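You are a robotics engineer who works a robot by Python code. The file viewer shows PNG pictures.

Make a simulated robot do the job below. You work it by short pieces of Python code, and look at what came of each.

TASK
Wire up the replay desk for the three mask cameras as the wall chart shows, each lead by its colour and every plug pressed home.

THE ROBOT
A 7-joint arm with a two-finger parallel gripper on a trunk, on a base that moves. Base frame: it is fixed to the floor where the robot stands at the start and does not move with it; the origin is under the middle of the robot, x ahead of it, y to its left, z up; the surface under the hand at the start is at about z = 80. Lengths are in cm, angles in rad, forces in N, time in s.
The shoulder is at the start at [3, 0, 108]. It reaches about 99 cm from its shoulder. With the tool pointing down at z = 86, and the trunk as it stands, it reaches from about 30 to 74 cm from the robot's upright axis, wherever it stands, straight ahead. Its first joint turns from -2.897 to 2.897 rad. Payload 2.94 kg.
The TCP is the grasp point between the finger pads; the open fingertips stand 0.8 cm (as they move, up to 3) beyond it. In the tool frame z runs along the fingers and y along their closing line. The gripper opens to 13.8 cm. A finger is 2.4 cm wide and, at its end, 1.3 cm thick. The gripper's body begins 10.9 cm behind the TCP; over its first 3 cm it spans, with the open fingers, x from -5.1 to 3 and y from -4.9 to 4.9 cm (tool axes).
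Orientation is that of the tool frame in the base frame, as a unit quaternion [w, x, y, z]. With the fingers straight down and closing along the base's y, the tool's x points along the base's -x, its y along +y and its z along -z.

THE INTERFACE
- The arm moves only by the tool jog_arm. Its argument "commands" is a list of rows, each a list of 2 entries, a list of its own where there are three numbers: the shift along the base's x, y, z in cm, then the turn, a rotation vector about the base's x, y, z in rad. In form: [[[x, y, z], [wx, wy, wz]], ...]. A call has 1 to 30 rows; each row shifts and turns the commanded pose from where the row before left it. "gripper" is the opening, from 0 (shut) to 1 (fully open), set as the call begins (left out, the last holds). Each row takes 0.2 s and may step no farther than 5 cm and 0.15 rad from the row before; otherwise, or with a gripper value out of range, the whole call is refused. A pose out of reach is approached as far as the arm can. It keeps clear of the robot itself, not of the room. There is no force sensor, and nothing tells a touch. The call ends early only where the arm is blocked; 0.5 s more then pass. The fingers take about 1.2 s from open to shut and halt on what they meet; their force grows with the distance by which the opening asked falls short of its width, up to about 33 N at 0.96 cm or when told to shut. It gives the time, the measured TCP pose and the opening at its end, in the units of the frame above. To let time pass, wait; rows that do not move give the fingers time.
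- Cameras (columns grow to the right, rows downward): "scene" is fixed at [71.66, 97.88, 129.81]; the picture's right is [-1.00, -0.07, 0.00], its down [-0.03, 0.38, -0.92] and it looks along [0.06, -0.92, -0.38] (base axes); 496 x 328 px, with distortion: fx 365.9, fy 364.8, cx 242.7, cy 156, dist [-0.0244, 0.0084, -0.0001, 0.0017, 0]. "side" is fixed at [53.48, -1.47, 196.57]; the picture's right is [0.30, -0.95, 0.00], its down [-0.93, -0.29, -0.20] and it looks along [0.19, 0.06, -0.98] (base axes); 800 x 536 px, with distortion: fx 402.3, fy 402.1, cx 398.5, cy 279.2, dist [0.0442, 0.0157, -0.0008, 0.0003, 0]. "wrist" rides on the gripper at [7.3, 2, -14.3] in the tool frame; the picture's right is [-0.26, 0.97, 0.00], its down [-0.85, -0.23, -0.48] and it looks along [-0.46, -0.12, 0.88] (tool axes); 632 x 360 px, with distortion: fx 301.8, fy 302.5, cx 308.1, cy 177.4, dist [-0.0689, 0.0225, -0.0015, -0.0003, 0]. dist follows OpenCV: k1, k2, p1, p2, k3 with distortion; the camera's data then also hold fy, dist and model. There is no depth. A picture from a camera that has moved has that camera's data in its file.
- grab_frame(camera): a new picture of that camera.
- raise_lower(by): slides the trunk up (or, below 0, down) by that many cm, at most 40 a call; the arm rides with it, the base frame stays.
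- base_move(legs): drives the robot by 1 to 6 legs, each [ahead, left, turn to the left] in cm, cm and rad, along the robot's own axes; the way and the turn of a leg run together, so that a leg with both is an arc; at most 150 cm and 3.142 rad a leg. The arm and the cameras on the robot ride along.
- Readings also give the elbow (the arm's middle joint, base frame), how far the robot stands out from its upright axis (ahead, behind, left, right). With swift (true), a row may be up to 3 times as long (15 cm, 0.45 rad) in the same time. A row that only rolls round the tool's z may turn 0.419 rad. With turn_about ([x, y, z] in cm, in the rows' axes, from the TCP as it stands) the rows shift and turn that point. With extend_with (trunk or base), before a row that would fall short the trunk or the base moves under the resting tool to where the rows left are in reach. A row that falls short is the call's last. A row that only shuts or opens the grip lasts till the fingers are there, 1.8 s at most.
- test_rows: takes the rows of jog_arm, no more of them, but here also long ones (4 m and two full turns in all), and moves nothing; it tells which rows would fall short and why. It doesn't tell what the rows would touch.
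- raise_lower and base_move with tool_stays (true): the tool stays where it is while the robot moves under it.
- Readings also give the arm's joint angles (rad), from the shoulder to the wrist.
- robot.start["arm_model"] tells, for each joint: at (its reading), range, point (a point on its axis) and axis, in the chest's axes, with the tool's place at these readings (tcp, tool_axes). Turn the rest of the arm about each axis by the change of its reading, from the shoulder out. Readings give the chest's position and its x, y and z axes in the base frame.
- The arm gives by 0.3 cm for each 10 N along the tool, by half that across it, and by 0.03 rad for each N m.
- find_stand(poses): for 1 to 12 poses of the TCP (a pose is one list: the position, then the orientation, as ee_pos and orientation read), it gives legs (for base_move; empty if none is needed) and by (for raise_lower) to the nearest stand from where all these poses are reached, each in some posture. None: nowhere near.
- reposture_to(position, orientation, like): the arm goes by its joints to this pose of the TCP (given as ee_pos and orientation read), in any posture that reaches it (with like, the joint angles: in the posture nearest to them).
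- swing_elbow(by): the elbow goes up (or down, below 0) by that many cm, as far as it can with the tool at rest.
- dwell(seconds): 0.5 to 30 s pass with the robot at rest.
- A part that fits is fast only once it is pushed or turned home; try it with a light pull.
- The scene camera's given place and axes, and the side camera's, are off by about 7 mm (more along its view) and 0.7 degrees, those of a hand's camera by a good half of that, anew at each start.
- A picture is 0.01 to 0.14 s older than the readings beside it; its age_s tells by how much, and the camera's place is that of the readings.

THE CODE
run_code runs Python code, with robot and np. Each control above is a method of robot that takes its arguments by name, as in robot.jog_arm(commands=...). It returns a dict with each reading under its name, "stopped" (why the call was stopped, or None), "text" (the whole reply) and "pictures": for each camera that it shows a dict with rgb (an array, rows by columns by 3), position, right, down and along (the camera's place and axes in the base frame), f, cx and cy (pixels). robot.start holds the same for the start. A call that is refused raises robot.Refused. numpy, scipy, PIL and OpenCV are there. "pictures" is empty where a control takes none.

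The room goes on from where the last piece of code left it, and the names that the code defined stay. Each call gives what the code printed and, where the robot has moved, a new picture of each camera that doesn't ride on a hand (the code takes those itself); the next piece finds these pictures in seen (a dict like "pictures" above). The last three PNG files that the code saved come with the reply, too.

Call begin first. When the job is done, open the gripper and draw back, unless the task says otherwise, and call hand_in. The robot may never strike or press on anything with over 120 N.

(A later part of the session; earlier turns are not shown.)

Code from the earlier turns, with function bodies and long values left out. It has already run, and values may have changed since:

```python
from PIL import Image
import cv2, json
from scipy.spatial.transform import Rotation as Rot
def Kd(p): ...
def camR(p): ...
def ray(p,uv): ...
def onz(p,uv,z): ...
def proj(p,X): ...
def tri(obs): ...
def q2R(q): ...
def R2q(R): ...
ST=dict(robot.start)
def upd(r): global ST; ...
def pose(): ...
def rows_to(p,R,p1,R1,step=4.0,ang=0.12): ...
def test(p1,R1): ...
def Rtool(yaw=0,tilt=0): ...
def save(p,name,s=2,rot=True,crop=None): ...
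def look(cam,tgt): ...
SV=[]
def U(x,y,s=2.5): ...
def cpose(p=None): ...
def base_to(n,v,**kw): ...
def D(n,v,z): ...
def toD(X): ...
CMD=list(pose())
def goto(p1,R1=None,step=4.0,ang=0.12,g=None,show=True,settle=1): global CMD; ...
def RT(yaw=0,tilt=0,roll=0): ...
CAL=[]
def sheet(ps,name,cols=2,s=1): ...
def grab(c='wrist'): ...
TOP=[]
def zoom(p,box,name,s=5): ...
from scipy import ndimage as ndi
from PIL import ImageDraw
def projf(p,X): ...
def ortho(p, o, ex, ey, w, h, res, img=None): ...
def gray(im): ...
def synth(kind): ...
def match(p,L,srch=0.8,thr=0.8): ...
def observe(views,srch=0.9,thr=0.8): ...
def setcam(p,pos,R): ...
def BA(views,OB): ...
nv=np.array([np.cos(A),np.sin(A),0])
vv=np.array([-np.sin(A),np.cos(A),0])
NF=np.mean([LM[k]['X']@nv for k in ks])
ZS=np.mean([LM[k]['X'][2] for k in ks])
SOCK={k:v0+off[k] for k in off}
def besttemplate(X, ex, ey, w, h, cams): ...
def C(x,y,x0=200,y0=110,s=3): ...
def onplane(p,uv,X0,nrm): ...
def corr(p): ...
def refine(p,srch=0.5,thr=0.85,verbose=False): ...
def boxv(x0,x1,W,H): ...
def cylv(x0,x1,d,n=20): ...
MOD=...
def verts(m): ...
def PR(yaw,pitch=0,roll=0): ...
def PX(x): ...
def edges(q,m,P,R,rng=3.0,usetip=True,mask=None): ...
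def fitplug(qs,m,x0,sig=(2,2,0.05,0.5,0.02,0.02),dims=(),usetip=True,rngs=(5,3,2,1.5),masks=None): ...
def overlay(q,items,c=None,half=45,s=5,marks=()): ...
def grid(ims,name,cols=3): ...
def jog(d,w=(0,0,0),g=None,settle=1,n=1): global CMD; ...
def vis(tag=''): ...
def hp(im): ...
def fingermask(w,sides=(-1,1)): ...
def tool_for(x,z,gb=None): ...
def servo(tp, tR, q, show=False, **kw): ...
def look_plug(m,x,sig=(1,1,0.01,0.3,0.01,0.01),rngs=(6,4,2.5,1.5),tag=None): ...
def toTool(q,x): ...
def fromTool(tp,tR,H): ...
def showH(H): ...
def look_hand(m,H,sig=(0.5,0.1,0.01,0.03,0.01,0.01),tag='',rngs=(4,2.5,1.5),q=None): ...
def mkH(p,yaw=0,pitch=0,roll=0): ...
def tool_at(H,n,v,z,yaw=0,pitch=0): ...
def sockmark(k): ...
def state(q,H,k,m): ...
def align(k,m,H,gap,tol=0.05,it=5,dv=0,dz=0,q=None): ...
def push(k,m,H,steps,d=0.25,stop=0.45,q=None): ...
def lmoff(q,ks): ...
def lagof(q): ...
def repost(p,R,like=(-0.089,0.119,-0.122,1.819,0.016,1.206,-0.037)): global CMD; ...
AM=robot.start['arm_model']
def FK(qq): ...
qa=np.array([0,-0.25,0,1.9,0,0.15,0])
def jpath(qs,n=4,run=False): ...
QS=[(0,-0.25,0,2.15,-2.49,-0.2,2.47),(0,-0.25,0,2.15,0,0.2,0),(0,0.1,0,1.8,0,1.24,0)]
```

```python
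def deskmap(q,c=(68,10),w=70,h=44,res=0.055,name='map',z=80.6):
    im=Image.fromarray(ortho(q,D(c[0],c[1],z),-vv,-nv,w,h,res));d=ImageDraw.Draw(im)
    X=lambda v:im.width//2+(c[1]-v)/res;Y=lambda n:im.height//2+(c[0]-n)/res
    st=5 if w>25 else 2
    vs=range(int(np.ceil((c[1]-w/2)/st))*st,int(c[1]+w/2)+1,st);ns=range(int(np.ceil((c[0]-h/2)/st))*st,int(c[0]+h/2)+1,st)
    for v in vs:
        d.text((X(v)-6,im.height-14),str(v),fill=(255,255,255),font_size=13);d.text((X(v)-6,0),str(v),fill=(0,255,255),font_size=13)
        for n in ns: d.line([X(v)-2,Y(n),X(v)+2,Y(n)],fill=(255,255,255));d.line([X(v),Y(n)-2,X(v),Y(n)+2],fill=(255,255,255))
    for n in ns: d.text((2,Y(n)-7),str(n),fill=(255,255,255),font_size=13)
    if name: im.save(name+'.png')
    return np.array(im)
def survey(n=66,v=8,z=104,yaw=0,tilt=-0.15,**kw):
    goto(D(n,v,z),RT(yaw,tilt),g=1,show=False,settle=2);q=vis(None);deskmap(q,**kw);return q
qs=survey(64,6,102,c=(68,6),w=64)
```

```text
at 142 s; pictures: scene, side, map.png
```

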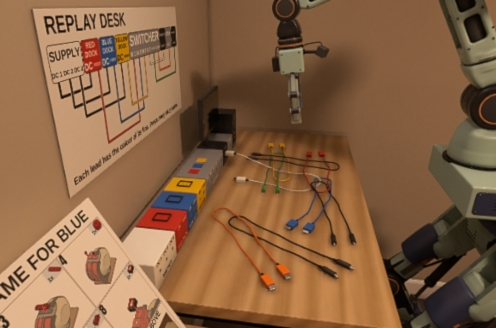

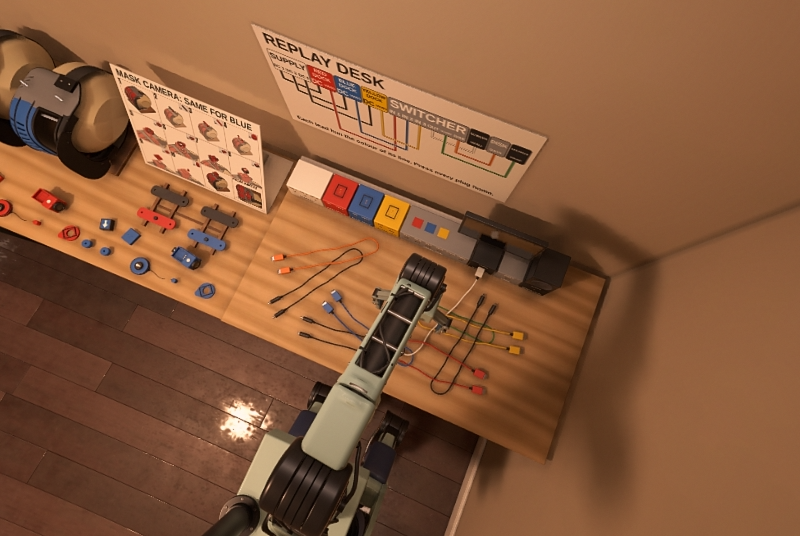

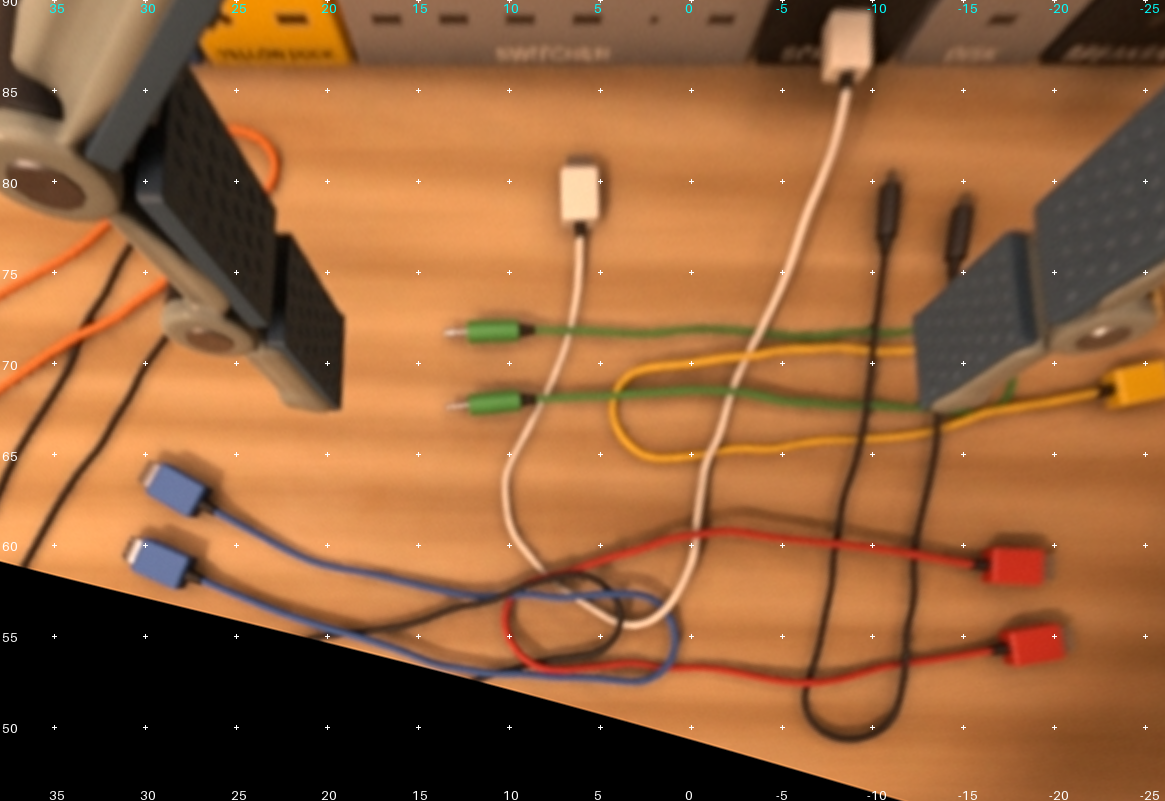

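```python
IM=[]
def hover(m,x,op=None,z=87.0,zt=92,gb=None):
    op=m['W']+1.2 if op is None else op
    x=np.array(x,float);t,R=tool_for(x,z,gb)
    if CMD[0][2]<zt-0.5: goto(np.r_[CMD[0][:2],zt],show=False,settle=0)
    goto(np.r_[t[:2],max(zt,z)],R,g=op/13.8,show=False,settle=0);goto(t,R,show=False,settle=2)
    q=vis(None);mk=[fingermask(ST['width'])]
    sg=(1,1,0.003,0.3,0.002,0.002)
    x2,_,info=fitplug([q],m,x,sig=sg,rngs=(8,6,4,2.5,1.5),masks=mk)
    print('hover plug',x2,info,'lm',q['nlm'],'q',ST['joint angles'])
    IM.append(overlay(q,[(m,x2)],half=50,s=4))
    return q,x2
def pick(m,x,q,zg=82.66,gb=None,lift=3.0):
    sg=(1,1,0.003,0.3,0.002,0.002);mk=[fingermask(ST['width'])]
    t,R=tool_for(x,zg+1.4,gb);servo(t,R,q,step=1.5)
    q=vis(None);x,_,info=fitplug([q],m,x,sig=sg,rngs=(4,2.5,1.5),masks=mk);print('low',x,info)
    t,R=tool_for(x,zg,gb);servo(t,R,q,step=0.7)
    for i in range(3):
        q=vis(None);x,_,info=fitplug([q],m,x,sig=sg,rngs=(3,2,1.5),masks=mk);H=toTool(q,x);print('down',x,info,'lm',q['nlm'],end=' ');showH(H)
        t,R=tool_for(x,zg,gb);e=t-q['tp']
        if abs(H[0][1]-0.035)<0.13 and abs(e[2])<0.09 and np.linalg.norm(e)<0.3: break
        if i<2: goto(CMD[0]+e,show=False)
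    IM.append(overlay(q,[(m,x)],half=50,s=4))
    jog((0,0,0),g=0,settle=3)
    q=vis(None);H=toTool(q,x);H=mkH([H[0][0],0.035,H[0][2]],-0.005,x[4],0)
    print('closed w',ST['width'],end=' ');showH(H)
    jog((0,0,lift),n=max(1,int(lift)))
    q=vis(None);q,x5,H5=look_hand(m,H,q=q,sig=(0.5,0.1,0.003,0.03,0.002,0.002))
    IM.append(overlay(q,[(m,x5)],half=50,s=4))
    return mkH([H5[0][0],0.035,H[0][2]],-0.005,x[4],0)
def show(name='a',cols=3):
    if IM: grid(IM,name,cols)
    IM.clear()
def approach(k,m,H,gap0=2.5,up=0.5,step=2.0):
    t,R=tool_at(H,NF-gap0-m['tl'],SOCK[k],ZS+up)
    goto(t,R,step=step,ang=0.09,show=False)
    q=vis(None);_,x6,H6=look_hand(m,H,q=q,sig=(0.5,0.1,0.003,0.03,0.002,0.002))
    q=align(k,m,H,0.45,q=q,tol=0.06,it=4)
    IM.append(overlay(q,[(m,state(q,H,k,m)[0])],marks=[sockmark(k)],half=50,s=4))
    return q,H6
def insert(k,m,H,q,maxlag=0.8):
    l0=lagof(q)[0];full=m['tl']+0.02;prev=-9;log=[];ok=False
    for i in range(18):
        x,e=state(q,H,k,m)
        c=[0,0]
        if e[0]<-0.1: c=[-0.6*e[1],-0.6*e[2]]
        jog((0.25 if e[0]<full-0.2 else 0.15,c[0],c[1]));q=vis(None);x,e=state(q,H,k,m);lag=lagof(q)[0]-l0
        log.append('(%.2f %.2f %.2f|%.2f)'%(*e,lag))
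        if e[0]>full-0.15 and e[0]-prev<0.025 and lag>0.45: ok=True;break
        if e[0]<0.2 and lag>0.42: break
        if lag>maxlag: break
        prev=e[0]
    print(' '.join(log),'lm',q['nlm'],'ok',ok)
    _,x6,H6=look_hand(m,H,q=q,sig=(0.5,0.1,0.003,0.03,0.002,0.002))
    IM.append(overlay(q,[(m,state(q,H,k,m)[0])],marks=[sockmark(k)],half=50,s=4))
    jog((-lag+0.05,0,0));q=vis(None)
    return ok,q,l0
def release(k,m,H,q,l0,op=0.7,side=0.0,pull=True):
    e0=state(q,H,k,m)[1]
    if pull:
        jog((l0-lagof(q)[0]-0.2,0,0));q=vis(None);e=state(q,H,k,m)[1];print('pull: depth',e0[0].round(3),'->',e[0].round(3),'lag',(lagof(q)[0]-l0).round(2))
        if e[0]<e0[0]-0.05: print('CAME OUT');return None
        jog((0.22,0,0))
    jog((0,side,0),g=(ST['width']+op)/13.8,settle=3)
    jog((0,0,1.6),n=2,settle=0);jog((-1.0,0,1.6),n=1)
    q=vis(None)
    xs,_,info=fitplug([q],m,[NF+0.02,SOCK[k],ZS,0,0,0],sig=(1,1,0.003,0.1,0.002,0.002),rngs=(4,2.5,1.5),usetip=False,masks=[fingermask(ST['width'])]);print('seated',k,xs-[NF,SOCK[k],ZS,0,0,0],info)
    IM.append(overlay(q,[(m,xs)],half=50,s=4))
    return xs
m=MOD['V']
q,x=hover(m,[80.9,6.15,80.55,0,0,0])
H=pick(m,x,q)
k='OUT';q,H6=approach(k,m,H)
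show()
```

```text
hover plug [80.532  6.137 80.55   0.012 -0.    -0.   ] (81, 0.08) lm 18 q [0.096, 0.845, 0.033, 1.267, -0.031, 1.031, -0.052]
low [80.54   6.167 80.55   0.006  0.     0.001] (90, 0.23)
down [80.54   6.161 80.55   0.009  0.     0.002] (100, 0.19) lm 12 in hand [-1.912  0.071  2.33 ] ypr [ 0.007 -0.002  0.003]
down [80.539  6.158 80.55   0.008  0.001  0.003] (98, 0.22) lm 12 in hand [-1.913  0.069  2.327] ypr [ 0.006 -0.003  0.003]
down [80.541  6.157 80.55   0.008  0.001  0.004] (99, 0.19) lm 12 in hand [-1.912  0.062  2.32 ] ypr [ 0.006 -0.003  0.005]
closed w 2.0 in hand [-1.676  0.035  2.256] ypr [-0.005  0.001  0.   ]
plug [80.701  6.472 83.033  0.007  0.005 -0.002] (56, 0.16) in hand [-1.769  0.075  2.256] ypr [0.006 0.001 0.   ]
plug [83.338  6.    83.908 -0.005  0.001 -0.   ] (54, 0.14) in hand [-1.786  0.047  2.256] ypr [-0.006  0.001 -0.   ]
  tip [-2.43   0.07   0.504] ang [-0.004  0.001 -0.   ] lm 14
  tip [-0.486 -0.104 -0.272] ang [ 0.005  0.    -0.   ] lm 13
  tip [-0.521  0.021  0.198] ang [ 0.005 -0.001 -0.   ] lm 13
  tip [-0.395  0.056 -0.049] ang [ 0.005  0.001 -0.   ] lm 13
at 152 s; pictures: scene, side, a.png
```

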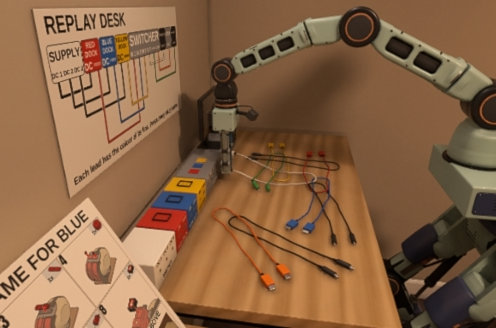

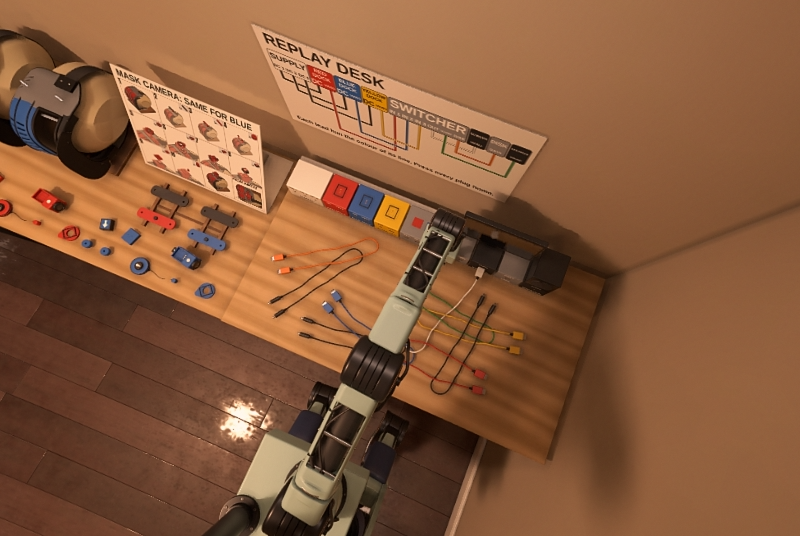

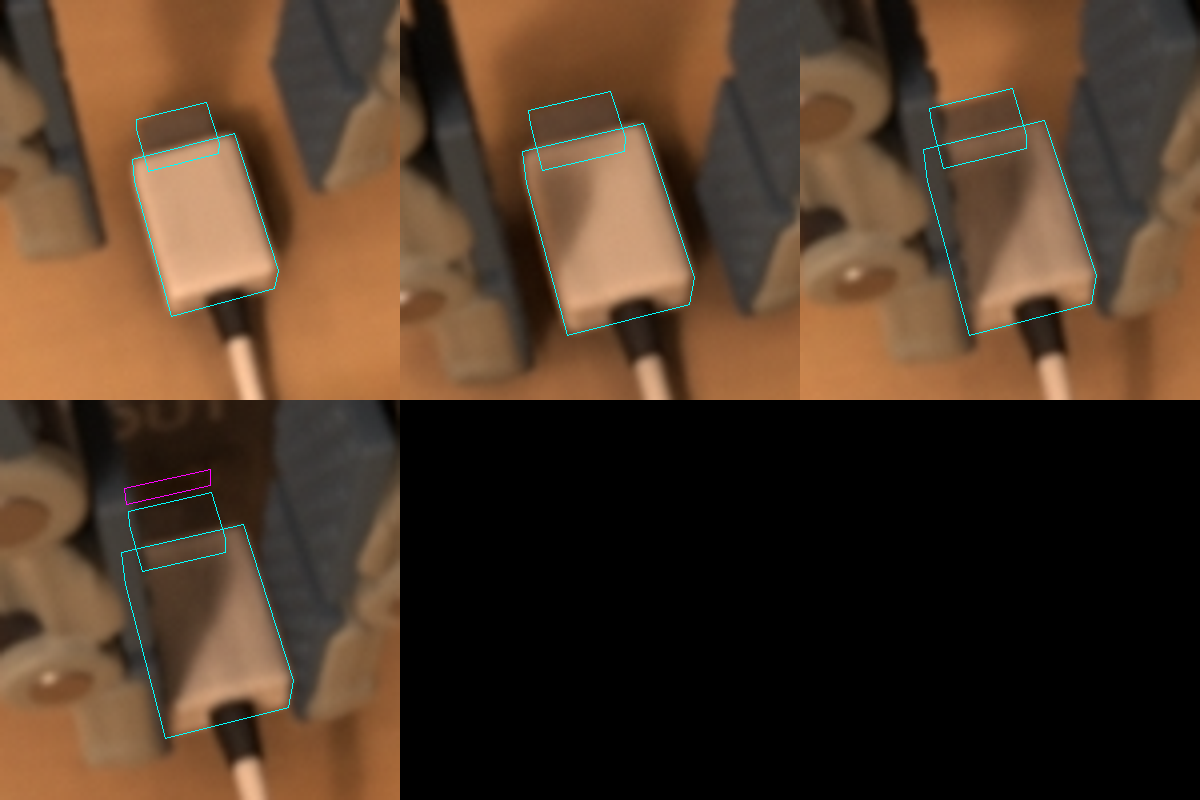

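```python
ok,q,l0=insert(k,m,H,q)
if ok: xs=release(k,m,H,q,l0)
show()
def ztouch(w): return float(np.interp(w,[0,1.1,2.0,3.1,5.5],[82.56,82.70,82.80,82.87,82.82]))
def pick(m,x,q,gb=None,lift=3.0,dz=0.0):
    zg=ztouch(ST['width'])+dz
    sg=(1,1,0.003,0.3,0.002,0.002);mk=[fingermask(ST['width'])]
    t,R=tool_for(x,zg+1.4,gb);servo(t,R,q,step=1.5,settle=2)
    q=vis(None);x,_,info=fitplug([q],m,x,sig=sg,rngs=(4,2.5,1.5),masks=mk);print('low',x,info)
    t,R=tool_for(x,zg+0.35,gb);servo(t,R,q,step=0.7,settle=2)
    for i in range(3):
        q=vis(None);x,_,info=fitplug([q],m,x,sig=sg,rngs=(3,2,1.5),masks=mk);H=toTool(q,x)
        t,R=tool_for(x,zg+0.35,gb);e=t-q['tp']
        if (abs(H[0][1]-0.035)<0.13 and np.linalg.norm(e[:2])<0.25) or i==2: break
        goto(CMD[0]+0.8*e,show=False,settle=2)
    jog((0,0,zg-q['tp'][2]-0.05),settle=2)
    q=vis(None);x,_,info=fitplug([q],m,x,sig=sg,rngs=(3,2,1.5),masks=mk);H=toTool(q,x);print('down',x,info,'lm',q['nlm'],'z',q['tp'][2].round(2),'lag',lagof(q),end=' ');showH(H)
    IM.append(overlay(q,[(m,x)],half=50,s=4))
    jog((0,0,0),g=0,settle=3)
    q=vis(None);H=toTool(q,x);H=mkH([H[0][0],0.035,H[0][2]],-0.005,x[4],0)
    print('closed w',ST['width'],end=' ');showH(H)
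    jog((0,0,lift),n=max(1,int(lift)))
    q=vis(None);q,x5,H5=look_hand(m,H,q=q,sig=(0.5,0.1,0.003,0.03,0.002,0.002))
    IM.append(overlay(q,[(m,x5)],half=50,s=4))
    return mkH([H5[0][0],0.035,H[0][2]],-0.005,x[4],0)
qs=survey(66,-4,101,c=(68,-2),w=60)
```

```text
(-0.10 0.02 -0.08|-0.05) (0.03 0.02 -0.03|0.07) (0.15 0.03 -0.04|0.21) (0.22 0.04 -0.04|0.37) (0.32 0.03 -0.04|0.52) (0.47 0.03 -0.04|0.61) (0.77 0.03 -0.04|0.55) (0.89 0.03 -0.04|0.59) (0.89 0.03 -0.05|0.73) lm 13 ok True
plug [86.66   5.951 83.372  0.001  0.016 -0.   ] (54, 0.16) in hand [-1.786  0.049  2.256] ypr [-0.007  0.001 -0.   ]
pull: depth 0.895 -> 0.894 lag -0.19
seated OUT [-0.022  0.008 -0.    -0.    -0.    -0.   ] (54, 0.14)
at 162 s; pictures: scene, side, a.png, map.png
```

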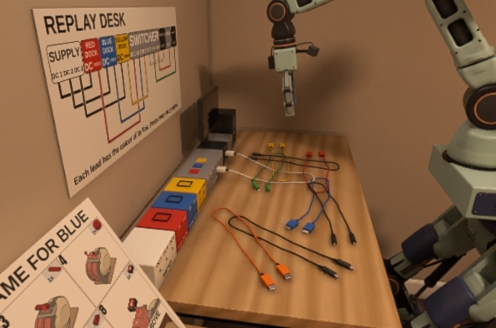

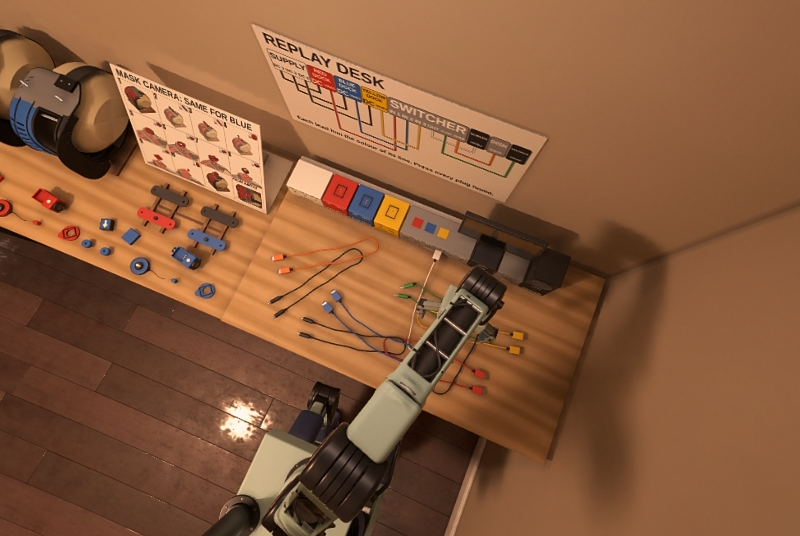

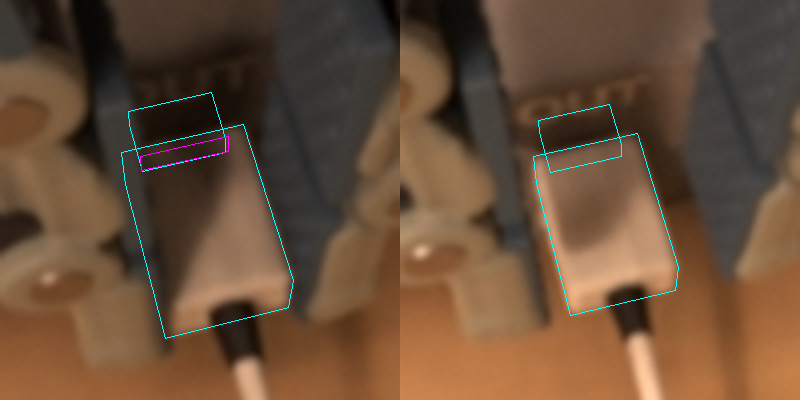

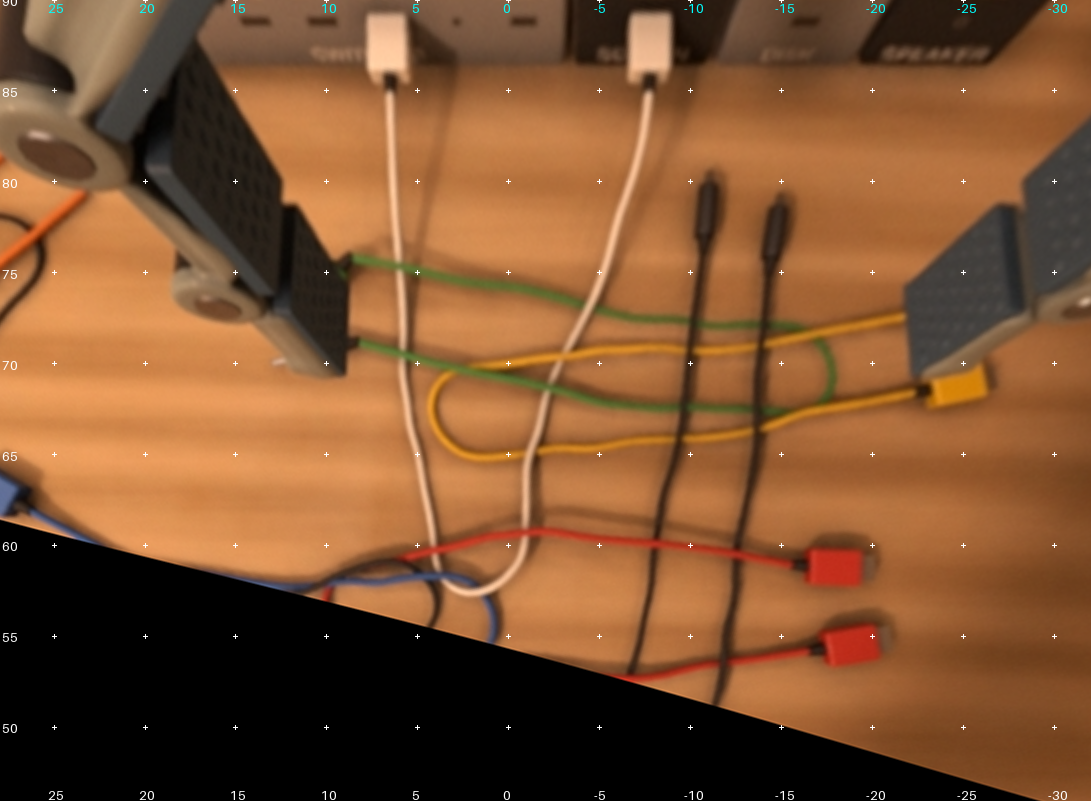

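```python
VV=[refine(p) for p in [TOP[2],TOP[3],TOP[5],SV[2],SV[3],CAL[7]]]
xd1,md1,i1=fitplug(VV,MOD['D'],[79.8,-11.0,80.55,-0.08,0,0],sig=(2,2,1,.5,.2,.001),dims=('L','W','tl','tw'),rngs=(6,4,3,2,1.5))
xd2,md2,i2=fitplug(VV,MOD['D'],[78.6,-14.9,80.55,-0.15,0,0],sig=(2,2,1,.5,.2,.001),dims=('L','W','tl','tw'),rngs=(6,4,3,2,1.5))
print(xd1,md1,i1);print(xd2,md2,i2)
ims=[overlay(q,[(md1,xd1),(md2,xd2)],half=36,s=4,c=projf(q,D(77.8,-12.8,80.5))) for q in VV[:4]]
VG=[refine(p) for p in [TOP[0],TOP[1],TOP[2],TOP[3],TOP[4],CAL[1]]]
xg1,mg1,i1=fitplug(VG,MOD['A'],[71.8,12.3,80.5,1.6,0,0],sig=(2,2,1,.5,.2,.001),dims=('L','W','tl','tw'),rngs=(8,6,4,3,2,1.5))
xg2,mg2,i2=fitplug(VG,MOD['A'],[67.6,12.3,80.5,1.6,0,0],sig=(2,2,1,.5,.2,.001),dims=('L','W','tl','tw'),rngs=(8,6,4,3,2,1.5))
print(xg1,mg1,i1);print(xg2,mg2,i2)
ims+=[overlay(q,[(mg1,xg1),(mg2,xg2)],half=36,s=4,c=projf(q,D(69.8,11.5,80.5))) for q in [VG[0],VG[1],VG[3],VG[4]]]
grid(ims,'a',4)
```

```text
[ 79.768 -10.619  80.577  -0.094   0.019   0.   ] {'r': True, 'L': np.float64(2.729), 'W': np.float64(1.146), 'H': 1.1, 'tl': np.float64(0.815), 'tw': np.float64(0.511), 'th': 0.55} (275, 0.11)
[ 78.46  -14.969  80.579  -0.149   0.044  -0.   ] {'r': True, 'L': np.float64(2.704), 'W': np.float64(1.143), 'H': 1.1, 'tl': np.float64(0.807), 'tw': np.float64(0.496), 'th': 0.55} (214, 0.13)
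[71.481 12.1   80.599  1.769  0.417 -0.   ] {'r': True, 'L': np.float64(2.532), 'W': np.float64(0.463), 'H': 1.0, 'tl': np.float64(1.529), 'tw': np.float64(0.161), 'th': 0.35} (180, 0.58)
[67.541 12.103 80.23   1.743  0.153 -0.   ] {'r': True, 'L': np.float64(3.478), 'W': np.float64(1.271), 'H': 1.0, 'tl': np.float64(1.536), 'tw': np.float64(0.622), 'th': 0.35} (279, 0.48)
at 162 s; pictures: a.png
```

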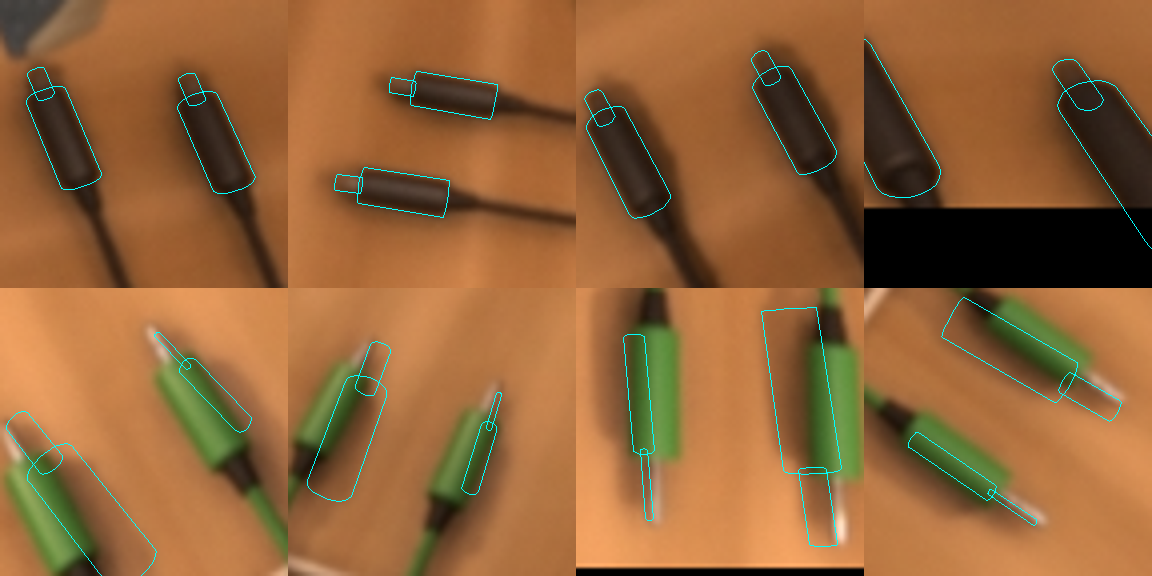

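```python
MOD['D'].update(L=2.72,W=1.15,H=1.15,tl=0.85,tw=0.52)
def cscore(im,col):
    f=im.astype(np.float32)+1;s=f.sum(-1)
    return {'green':f[...,1]/s,'blue':f[...,2]/s,'red':f[...,0]/s-f[...,1]/s,'yellow':(f[...,1]-f[...,2])/s,'orange':(f[...,0]-f[...,2])/s,'black':-np.log(f[...,0]+15),'white':f[...,2]/255}[col].astype(np.float32)
def initplug(q,m,x,col,srch=1.6,dy=0.5):
    x=np.array(x,float);best=(-9,);res=0.05;mg=0.5
    nx=int(round((m['W']+2*mg)/res))|1;ny=int(round((m['L']+2*mg)/res))|1
    a=(np.arange(nx)-nx//2)[None]*res;b=(np.arange(ny)-ny//2)[:,None]*res
    T=ndi.gaussian_filter(((abs(a)<m['W']/2)&(abs(b)<m['L']/2+0.1))*1.,1.5).astype(np.float32)
    c=D(*x[:3])-PR(x[3])[:,0]*m['L']/2
    for yaw in x[3]+np.arange(-dy,dy+0.01,0.05):
        R=PR(yaw);I=cscore(ortho(q,c,-R[:,1],-R[:,0],nx*res+2*srch,ny*res+2*srch,res),col)
        mm=cv2.matchTemplate(I,T-T.mean(),cv2.TM_CCOEFF_NORMED)*np.sqrt(np.maximum(cv2.matchTemplate(I,T-T.mean(),cv2.TM_CCORR),0));iy,ix=np.unravel_index(mm.argmax(),mm.shape)
        if mm[iy,ix]>best[0]: best=(mm[iy,ix],yaw,c-(ix-(mm.shape[1]-1)/2)*res*R[:,1]-(iy-(mm.shape[0]-1)/2)*res*R[:,0]+R[:,0]*m['L']/2)
    return np.r_[toD(best[2]),best[1],x[4:]]
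MOD['A'].update(L=2.7,W=1.0)
g1=initplug(VG[3],MOD['A'],[71.8,12.3,80.5,1.6,0,0],'green');g2=initplug(VG[3],MOD['A'],[67.6,12.3,80.5,1.6,0,0],'green');print(g1,g2)
xg1,mg1,i1=fitplug(VG,MOD['A'],g1,sig=(2,2,1,.5,.2,.001),dims=('L','W','tl'),rngs=(3,3,2,1.5))
xg2,mg2,i2=fitplug(VG,MOD['A'],g2,sig=(2,2,1,.5,.2,.001),dims=('L','W','tl'),rngs=(3,3,2,1.5))
print(xg1,mg1,i1);print(xg2,mg2,i2)
grid([overlay(q,[(mg1,xg1),(mg2,xg2)],half=40,s=4,c=projf(q,D(70.2,11.5,80.5))) for q in [VG[0],VG[1],VG[3],VG[4]]],'b',4)
def hover(m,x,col,op=None,z=87.0,zt=92,gb=None,srch=1.6,dy=0.5):
    op=m['W']+1.2 if op is None else op
    x=np.array(x,float);t,R=tool_for(x,z,gb)
    if CMD[0][2]<zt-0.5: goto(np.r_[CMD[0][:2],zt],show=False,settle=0)
    goto(np.r_[t[:2],max(zt,z)],R,g=5.5/13.8,show=False,settle=2)
    q0=vis(None);x=initplug(q0,m,x,col,srch,dy);sg=(1,1,0.003,0.3,0.002,0.002)
    x,_,info=fitplug([q0],m,x,sig=sg,rngs=(3,2,1.5),masks=[fingermask(ST['width'])]);print('high plug',x,info)
    t,R=tool_for(x,z,gb);servo(t,R,q0,g=op/13.8,settle=2)
    q=vis(None);mk=[fingermask(ST['width'])]
    x2,_,info=fitplug([q],m,x,sig=sg,rngs=(4,2.5,1.5),masks=mk)
    print('hover plug',x2,info,'lm',q['nlm'],'q',ST['joint angles'])
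    IM.append(overlay(q,[(m,x2)],half=50,s=4))
    return q,x2
m=MOD['D']
q,x=hover(m,[79.77,-10.62,80.59,-0.094,0,0],'black',op=2.2)
H=pick(m,x,q)
show()
```

```text
[71.205 12.133 80.5    1.6    0.     0.   ] [67.113 12.112 80.5    1.55   0.     0.   ]
[71.212 12.248 80.503  1.606  0.059 -0.   ] {'r': True, 'L': np.float64(2.735), 'W': np.float64(1.19), 'H': 1.0, 'tl': np.float64(1.248), 'tw': 0.35, 'th': 0.35} (324, 0.28)
[67.116 12.237 80.577  1.585  0.069 -0.   ] {'r': True, 'L': np.float64(2.743), 'W': np.float64(1.171), 'H': 1.0, 'tl': np.float64(1.396), 'tw': 0.35, 'th': 0.35} (272, 0.27)
high plug [ 79.736 -10.995  80.59   -0.082  -0.      0.   ] (41, 0.08)
hover plug [ 79.756 -10.971  80.59   -0.097  -0.     -0.   ] (51, 0.15) lm 5 q [0.346, 0.916, -0.012, 1.127, 0.009, 1.098, -0.269]
low [ 79.777 -10.882  80.59   -0.057   0.      0.   ] (56, 0.35)
down [ 79.764 -10.882  80.59   -0.088   0.     -0.   ] (46, 0.12) lm 4 z 82.79 lag [ 0.193  0.032 -0.002] in hand [-1.8    0.034  2.205] ypr [-0.032  0.001  0.003]
closed w 1.21 in hand [-1.829  0.035  2.079] ypr [-0.005  0.     0.   ]
plug [ 79.987 -10.713  83.634  -0.043   0.001  -0.002] (25, 0.1) in hand [-1.844  0.049  2.079] ypr [ 0.012  0.    -0.   ]
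at 170 s; pictures: scene, side, b.png, a.png
```

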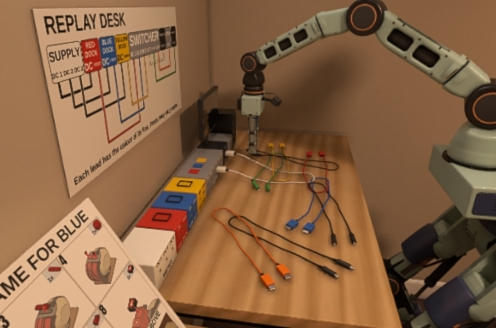

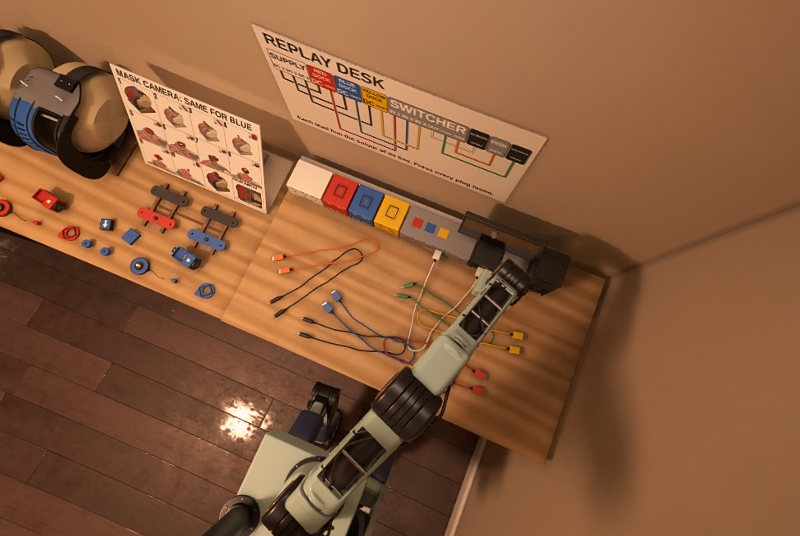

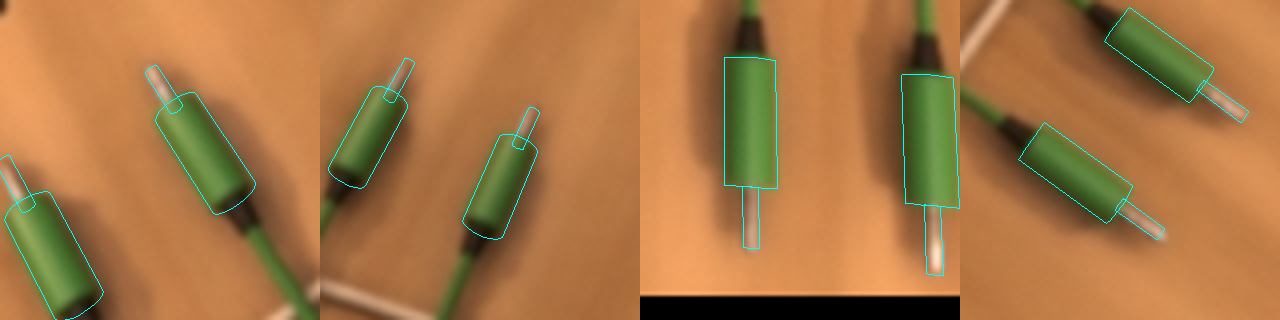

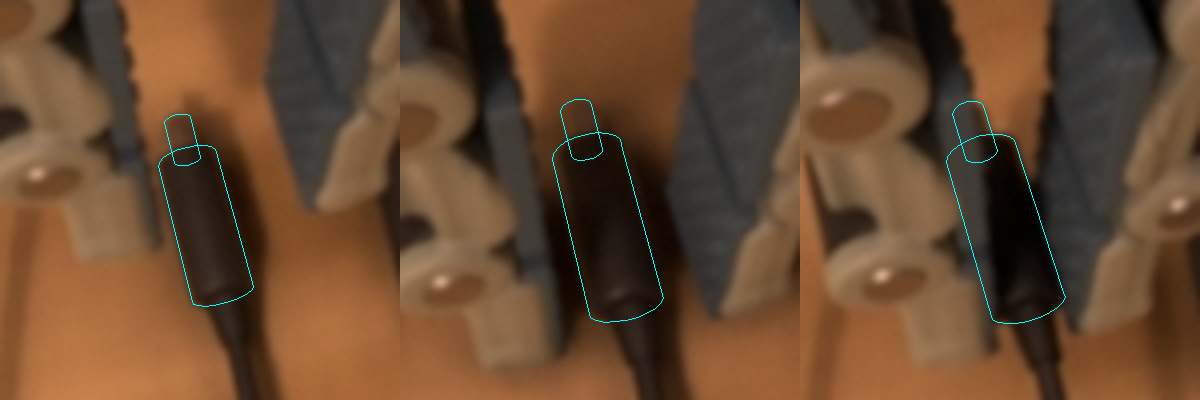

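```python
MOD['A'].update(L=2.74,W=1.18,H=1.18,tl=1.38)
goto(D(76,-10,91),RT(0.1),step=2,show=False)
goto(D(76,8,91),RT(0.3),step=2,show=False)
goto(D(78,24,90),RT(0.2),step=2,show=False)
k='yDC';q,H6=approach(k,m,H)
show()
```

```text
plug [83.358 24.252 83.753  0.018 -0.006 -0.001] (28, 0.11) in hand [-1.86   0.052  2.079] ypr [0.015 0.    0.   ]
  tip [-2.459 -0.079  0.355] ang [-0.002 -0.006 -0.001] lm 21
  tip [-0.569  0.226  0.032] ang [-0.001  0.005 -0.004] lm 20
  tip [-0.43  -0.028  0.029] ang [-0.001  0.004 -0.003] lm 20
at 178 s; pictures: scene, side, a.png
```

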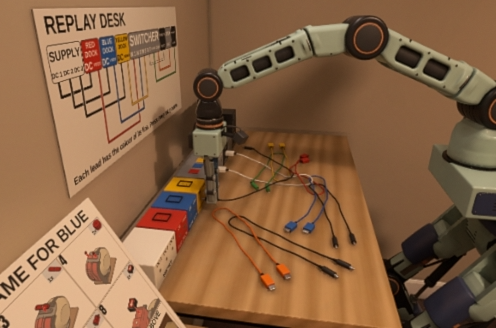

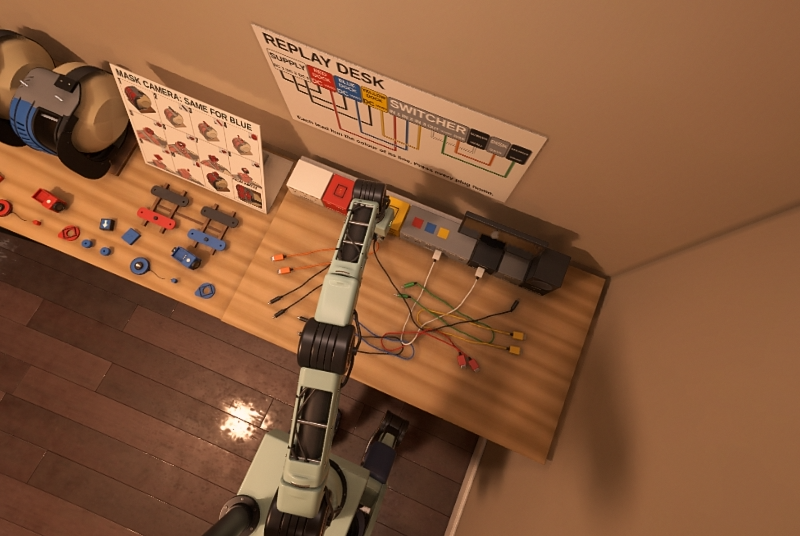

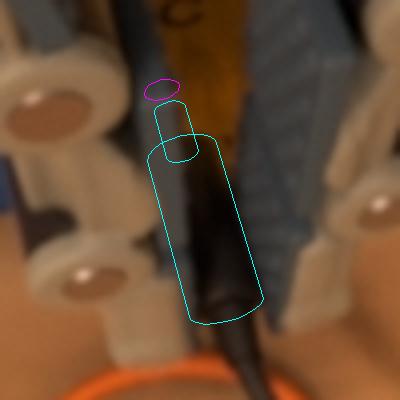

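```python
ok,q,l0=insert(k,m,H,q)
if ok:
    xs=release(k,m,H,q,l0)
    show()
    qs=survey(64,-6,102,c=(68,-4),w=60)
else: show()
```

```text
(-0.26 -0.01 -0.13|0.08) (-0.01 0.02 0.06|0.08) (0.17 0.02 0.06|0.14) (0.25 0.02 0.06|0.30) (0.37 0.02 0.06|0.43) (0.46 0.02 0.06|0.58) (0.84 0.02 0.05|0.45) (0.85 0.03 0.05|0.60) lm 18 ok True
plug [86.649 24.398 83.47   0.036  0.016 -0.007] (29, 0.24) in hand [-1.846  0.092  2.078] ypr [ 0.033  0.    -0.001]
pull: depth 0.847 -> 0.846 lag -0.19
seated yDC [ 0.041  0.047  0.     0.027 -0.     0.   ] (32, 0.1)
at 189 s; pictures: scene, side, a.png, map.png
```

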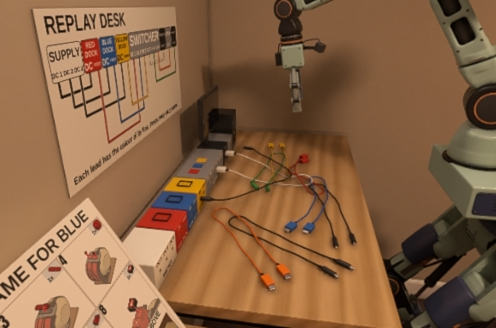

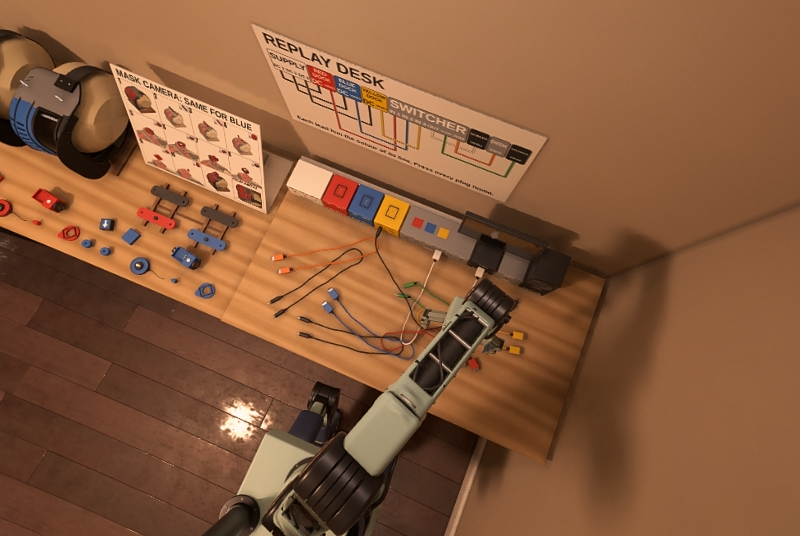

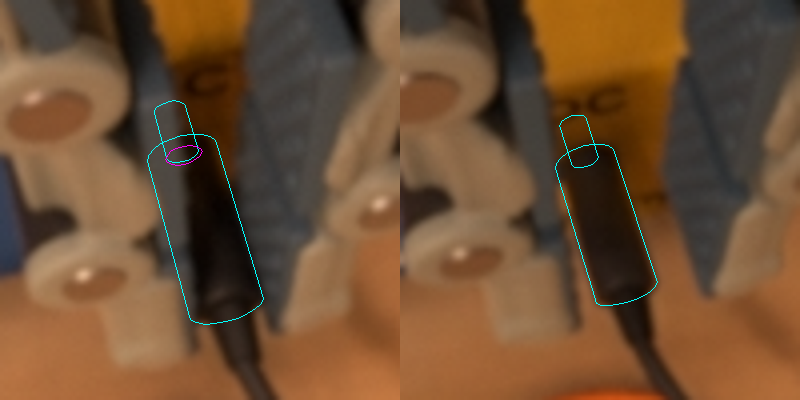

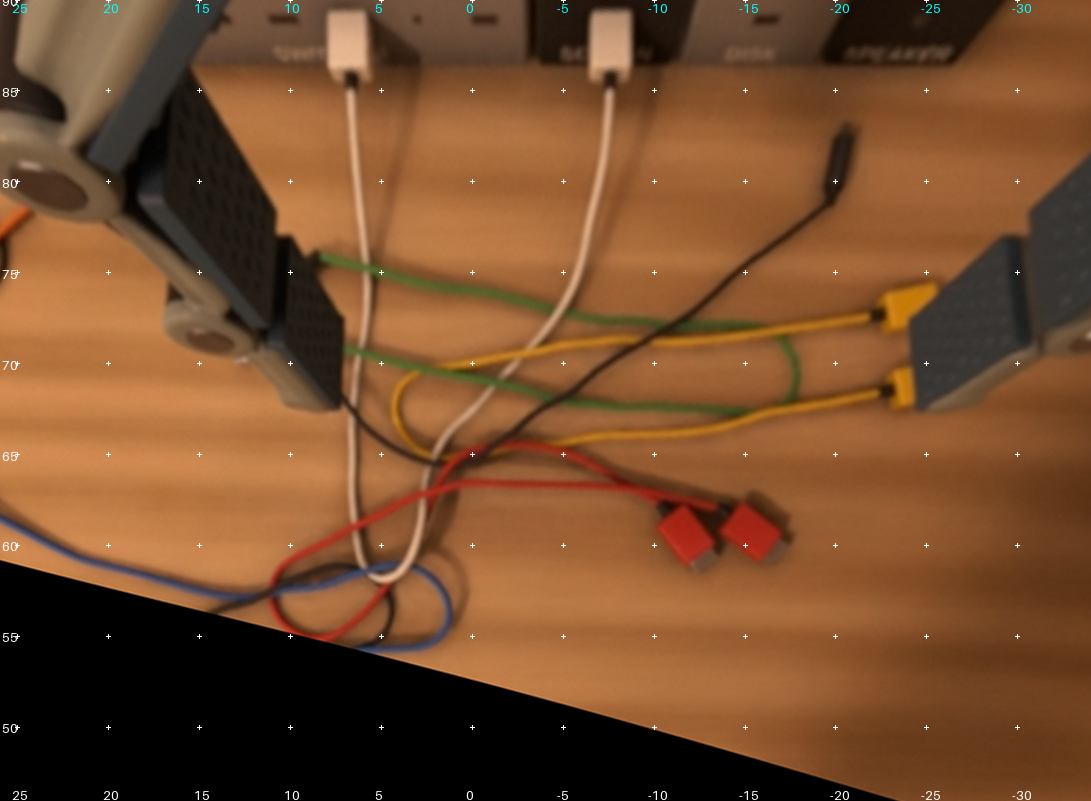

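```python
goto(D(66,3,91),RT(0,-0.1),show=False,settle=2);qa=vis(None)
a=deskmap(qa,c=(66,3),w=24,h=22,res=0.03,name=None,z=81)
goto(D(65,3,93),RT(1.2,0.3),show=False,settle=2);qb=vis(None)
b=deskmap(qb,c=(66,3),w=24,h=22,res=0.03,name=None,z=81)
grid([a,b],'a')
```

```text
at 193 s; pictures: scene, side, a.png
```

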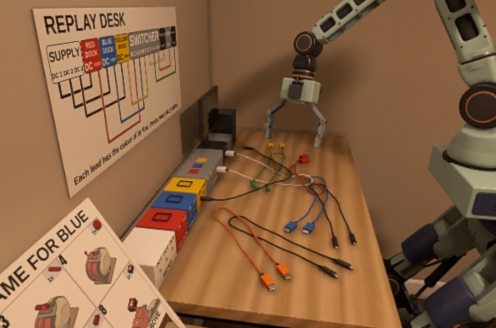

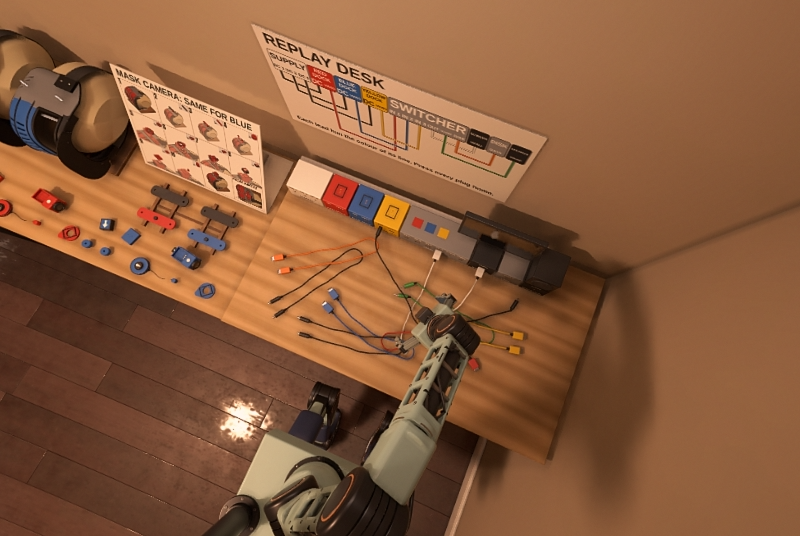

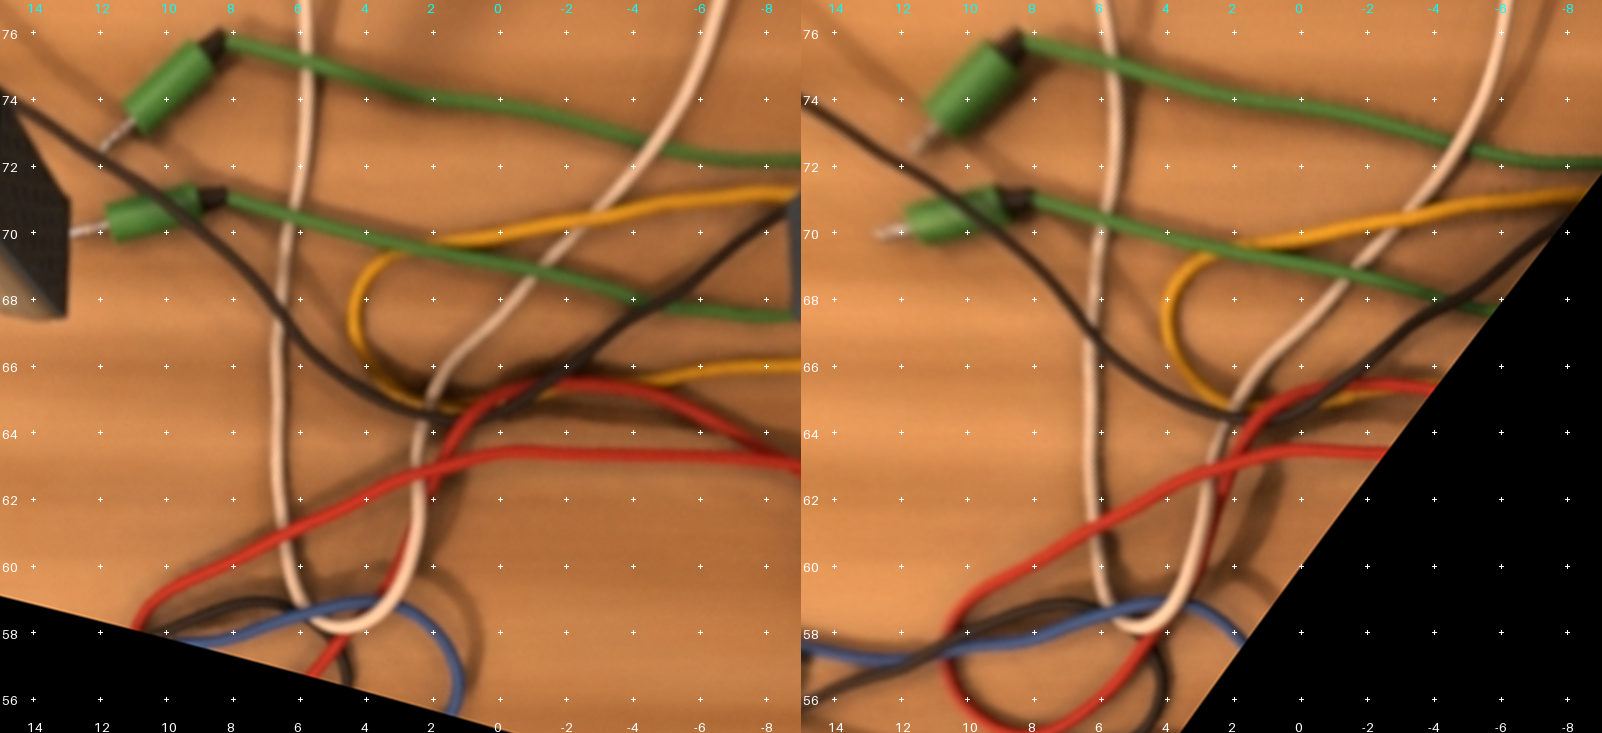

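```python
m=MOD['A']
def init3(qs,m,x,col,**kw):
    # colour guess in each view, then triangulate the body centre
    obs=[];yaws=[]
    for q in qs:
        xi=initplug(q,m,x,col,**kw);P,R=PX(np.r_[xi[:4],0,0]);obs.append((q,projf(q,P-R[:,0]*m['L']/2)));yaws.append(xi[3])
    c,res=tri(obs);y=np.mean(yaws);R=PR(y,x[4])
    return np.r_[toD(c+R[:,0]*m['L']/2),y,x[4],x[5]]
x0=init3([qa,qb],m,[73.3,11.1,81,2.35,0.25,0],'green');print(x0)
x,_,info=fitplug([qa,qb],m,x0,sig=(1,1,1,.5,.5,.001),rngs=(4,3,2,1.5));print(x,info)
x0=init3([qa,qb],m,[70.2,11.8,81,1.85,0.2,0],'green');print(x0)
xl,_,info=fitplug([qa,qb],m,x0,sig=(1,1,1,.5,.5,.001),rngs=(4,3,2,1.5));print(xl,info)
grid([overlay(q,[(m,x),(m,xl)],half=55,s=4) for q in (qa,qb)],'a')
```

```text
[73.499 10.895 80.471  2.35   0.25   0.   ]
[73.533 10.881 80.554  2.147  0.371  0.   ] (80, 0.61)
[70.3   11.669 80.587  1.825  0.2    0.   ]
[70.464 11.779 80.528  1.795  0.028 -0.   ] (101, 0.26)
at 193 s; pictures: a.png
```

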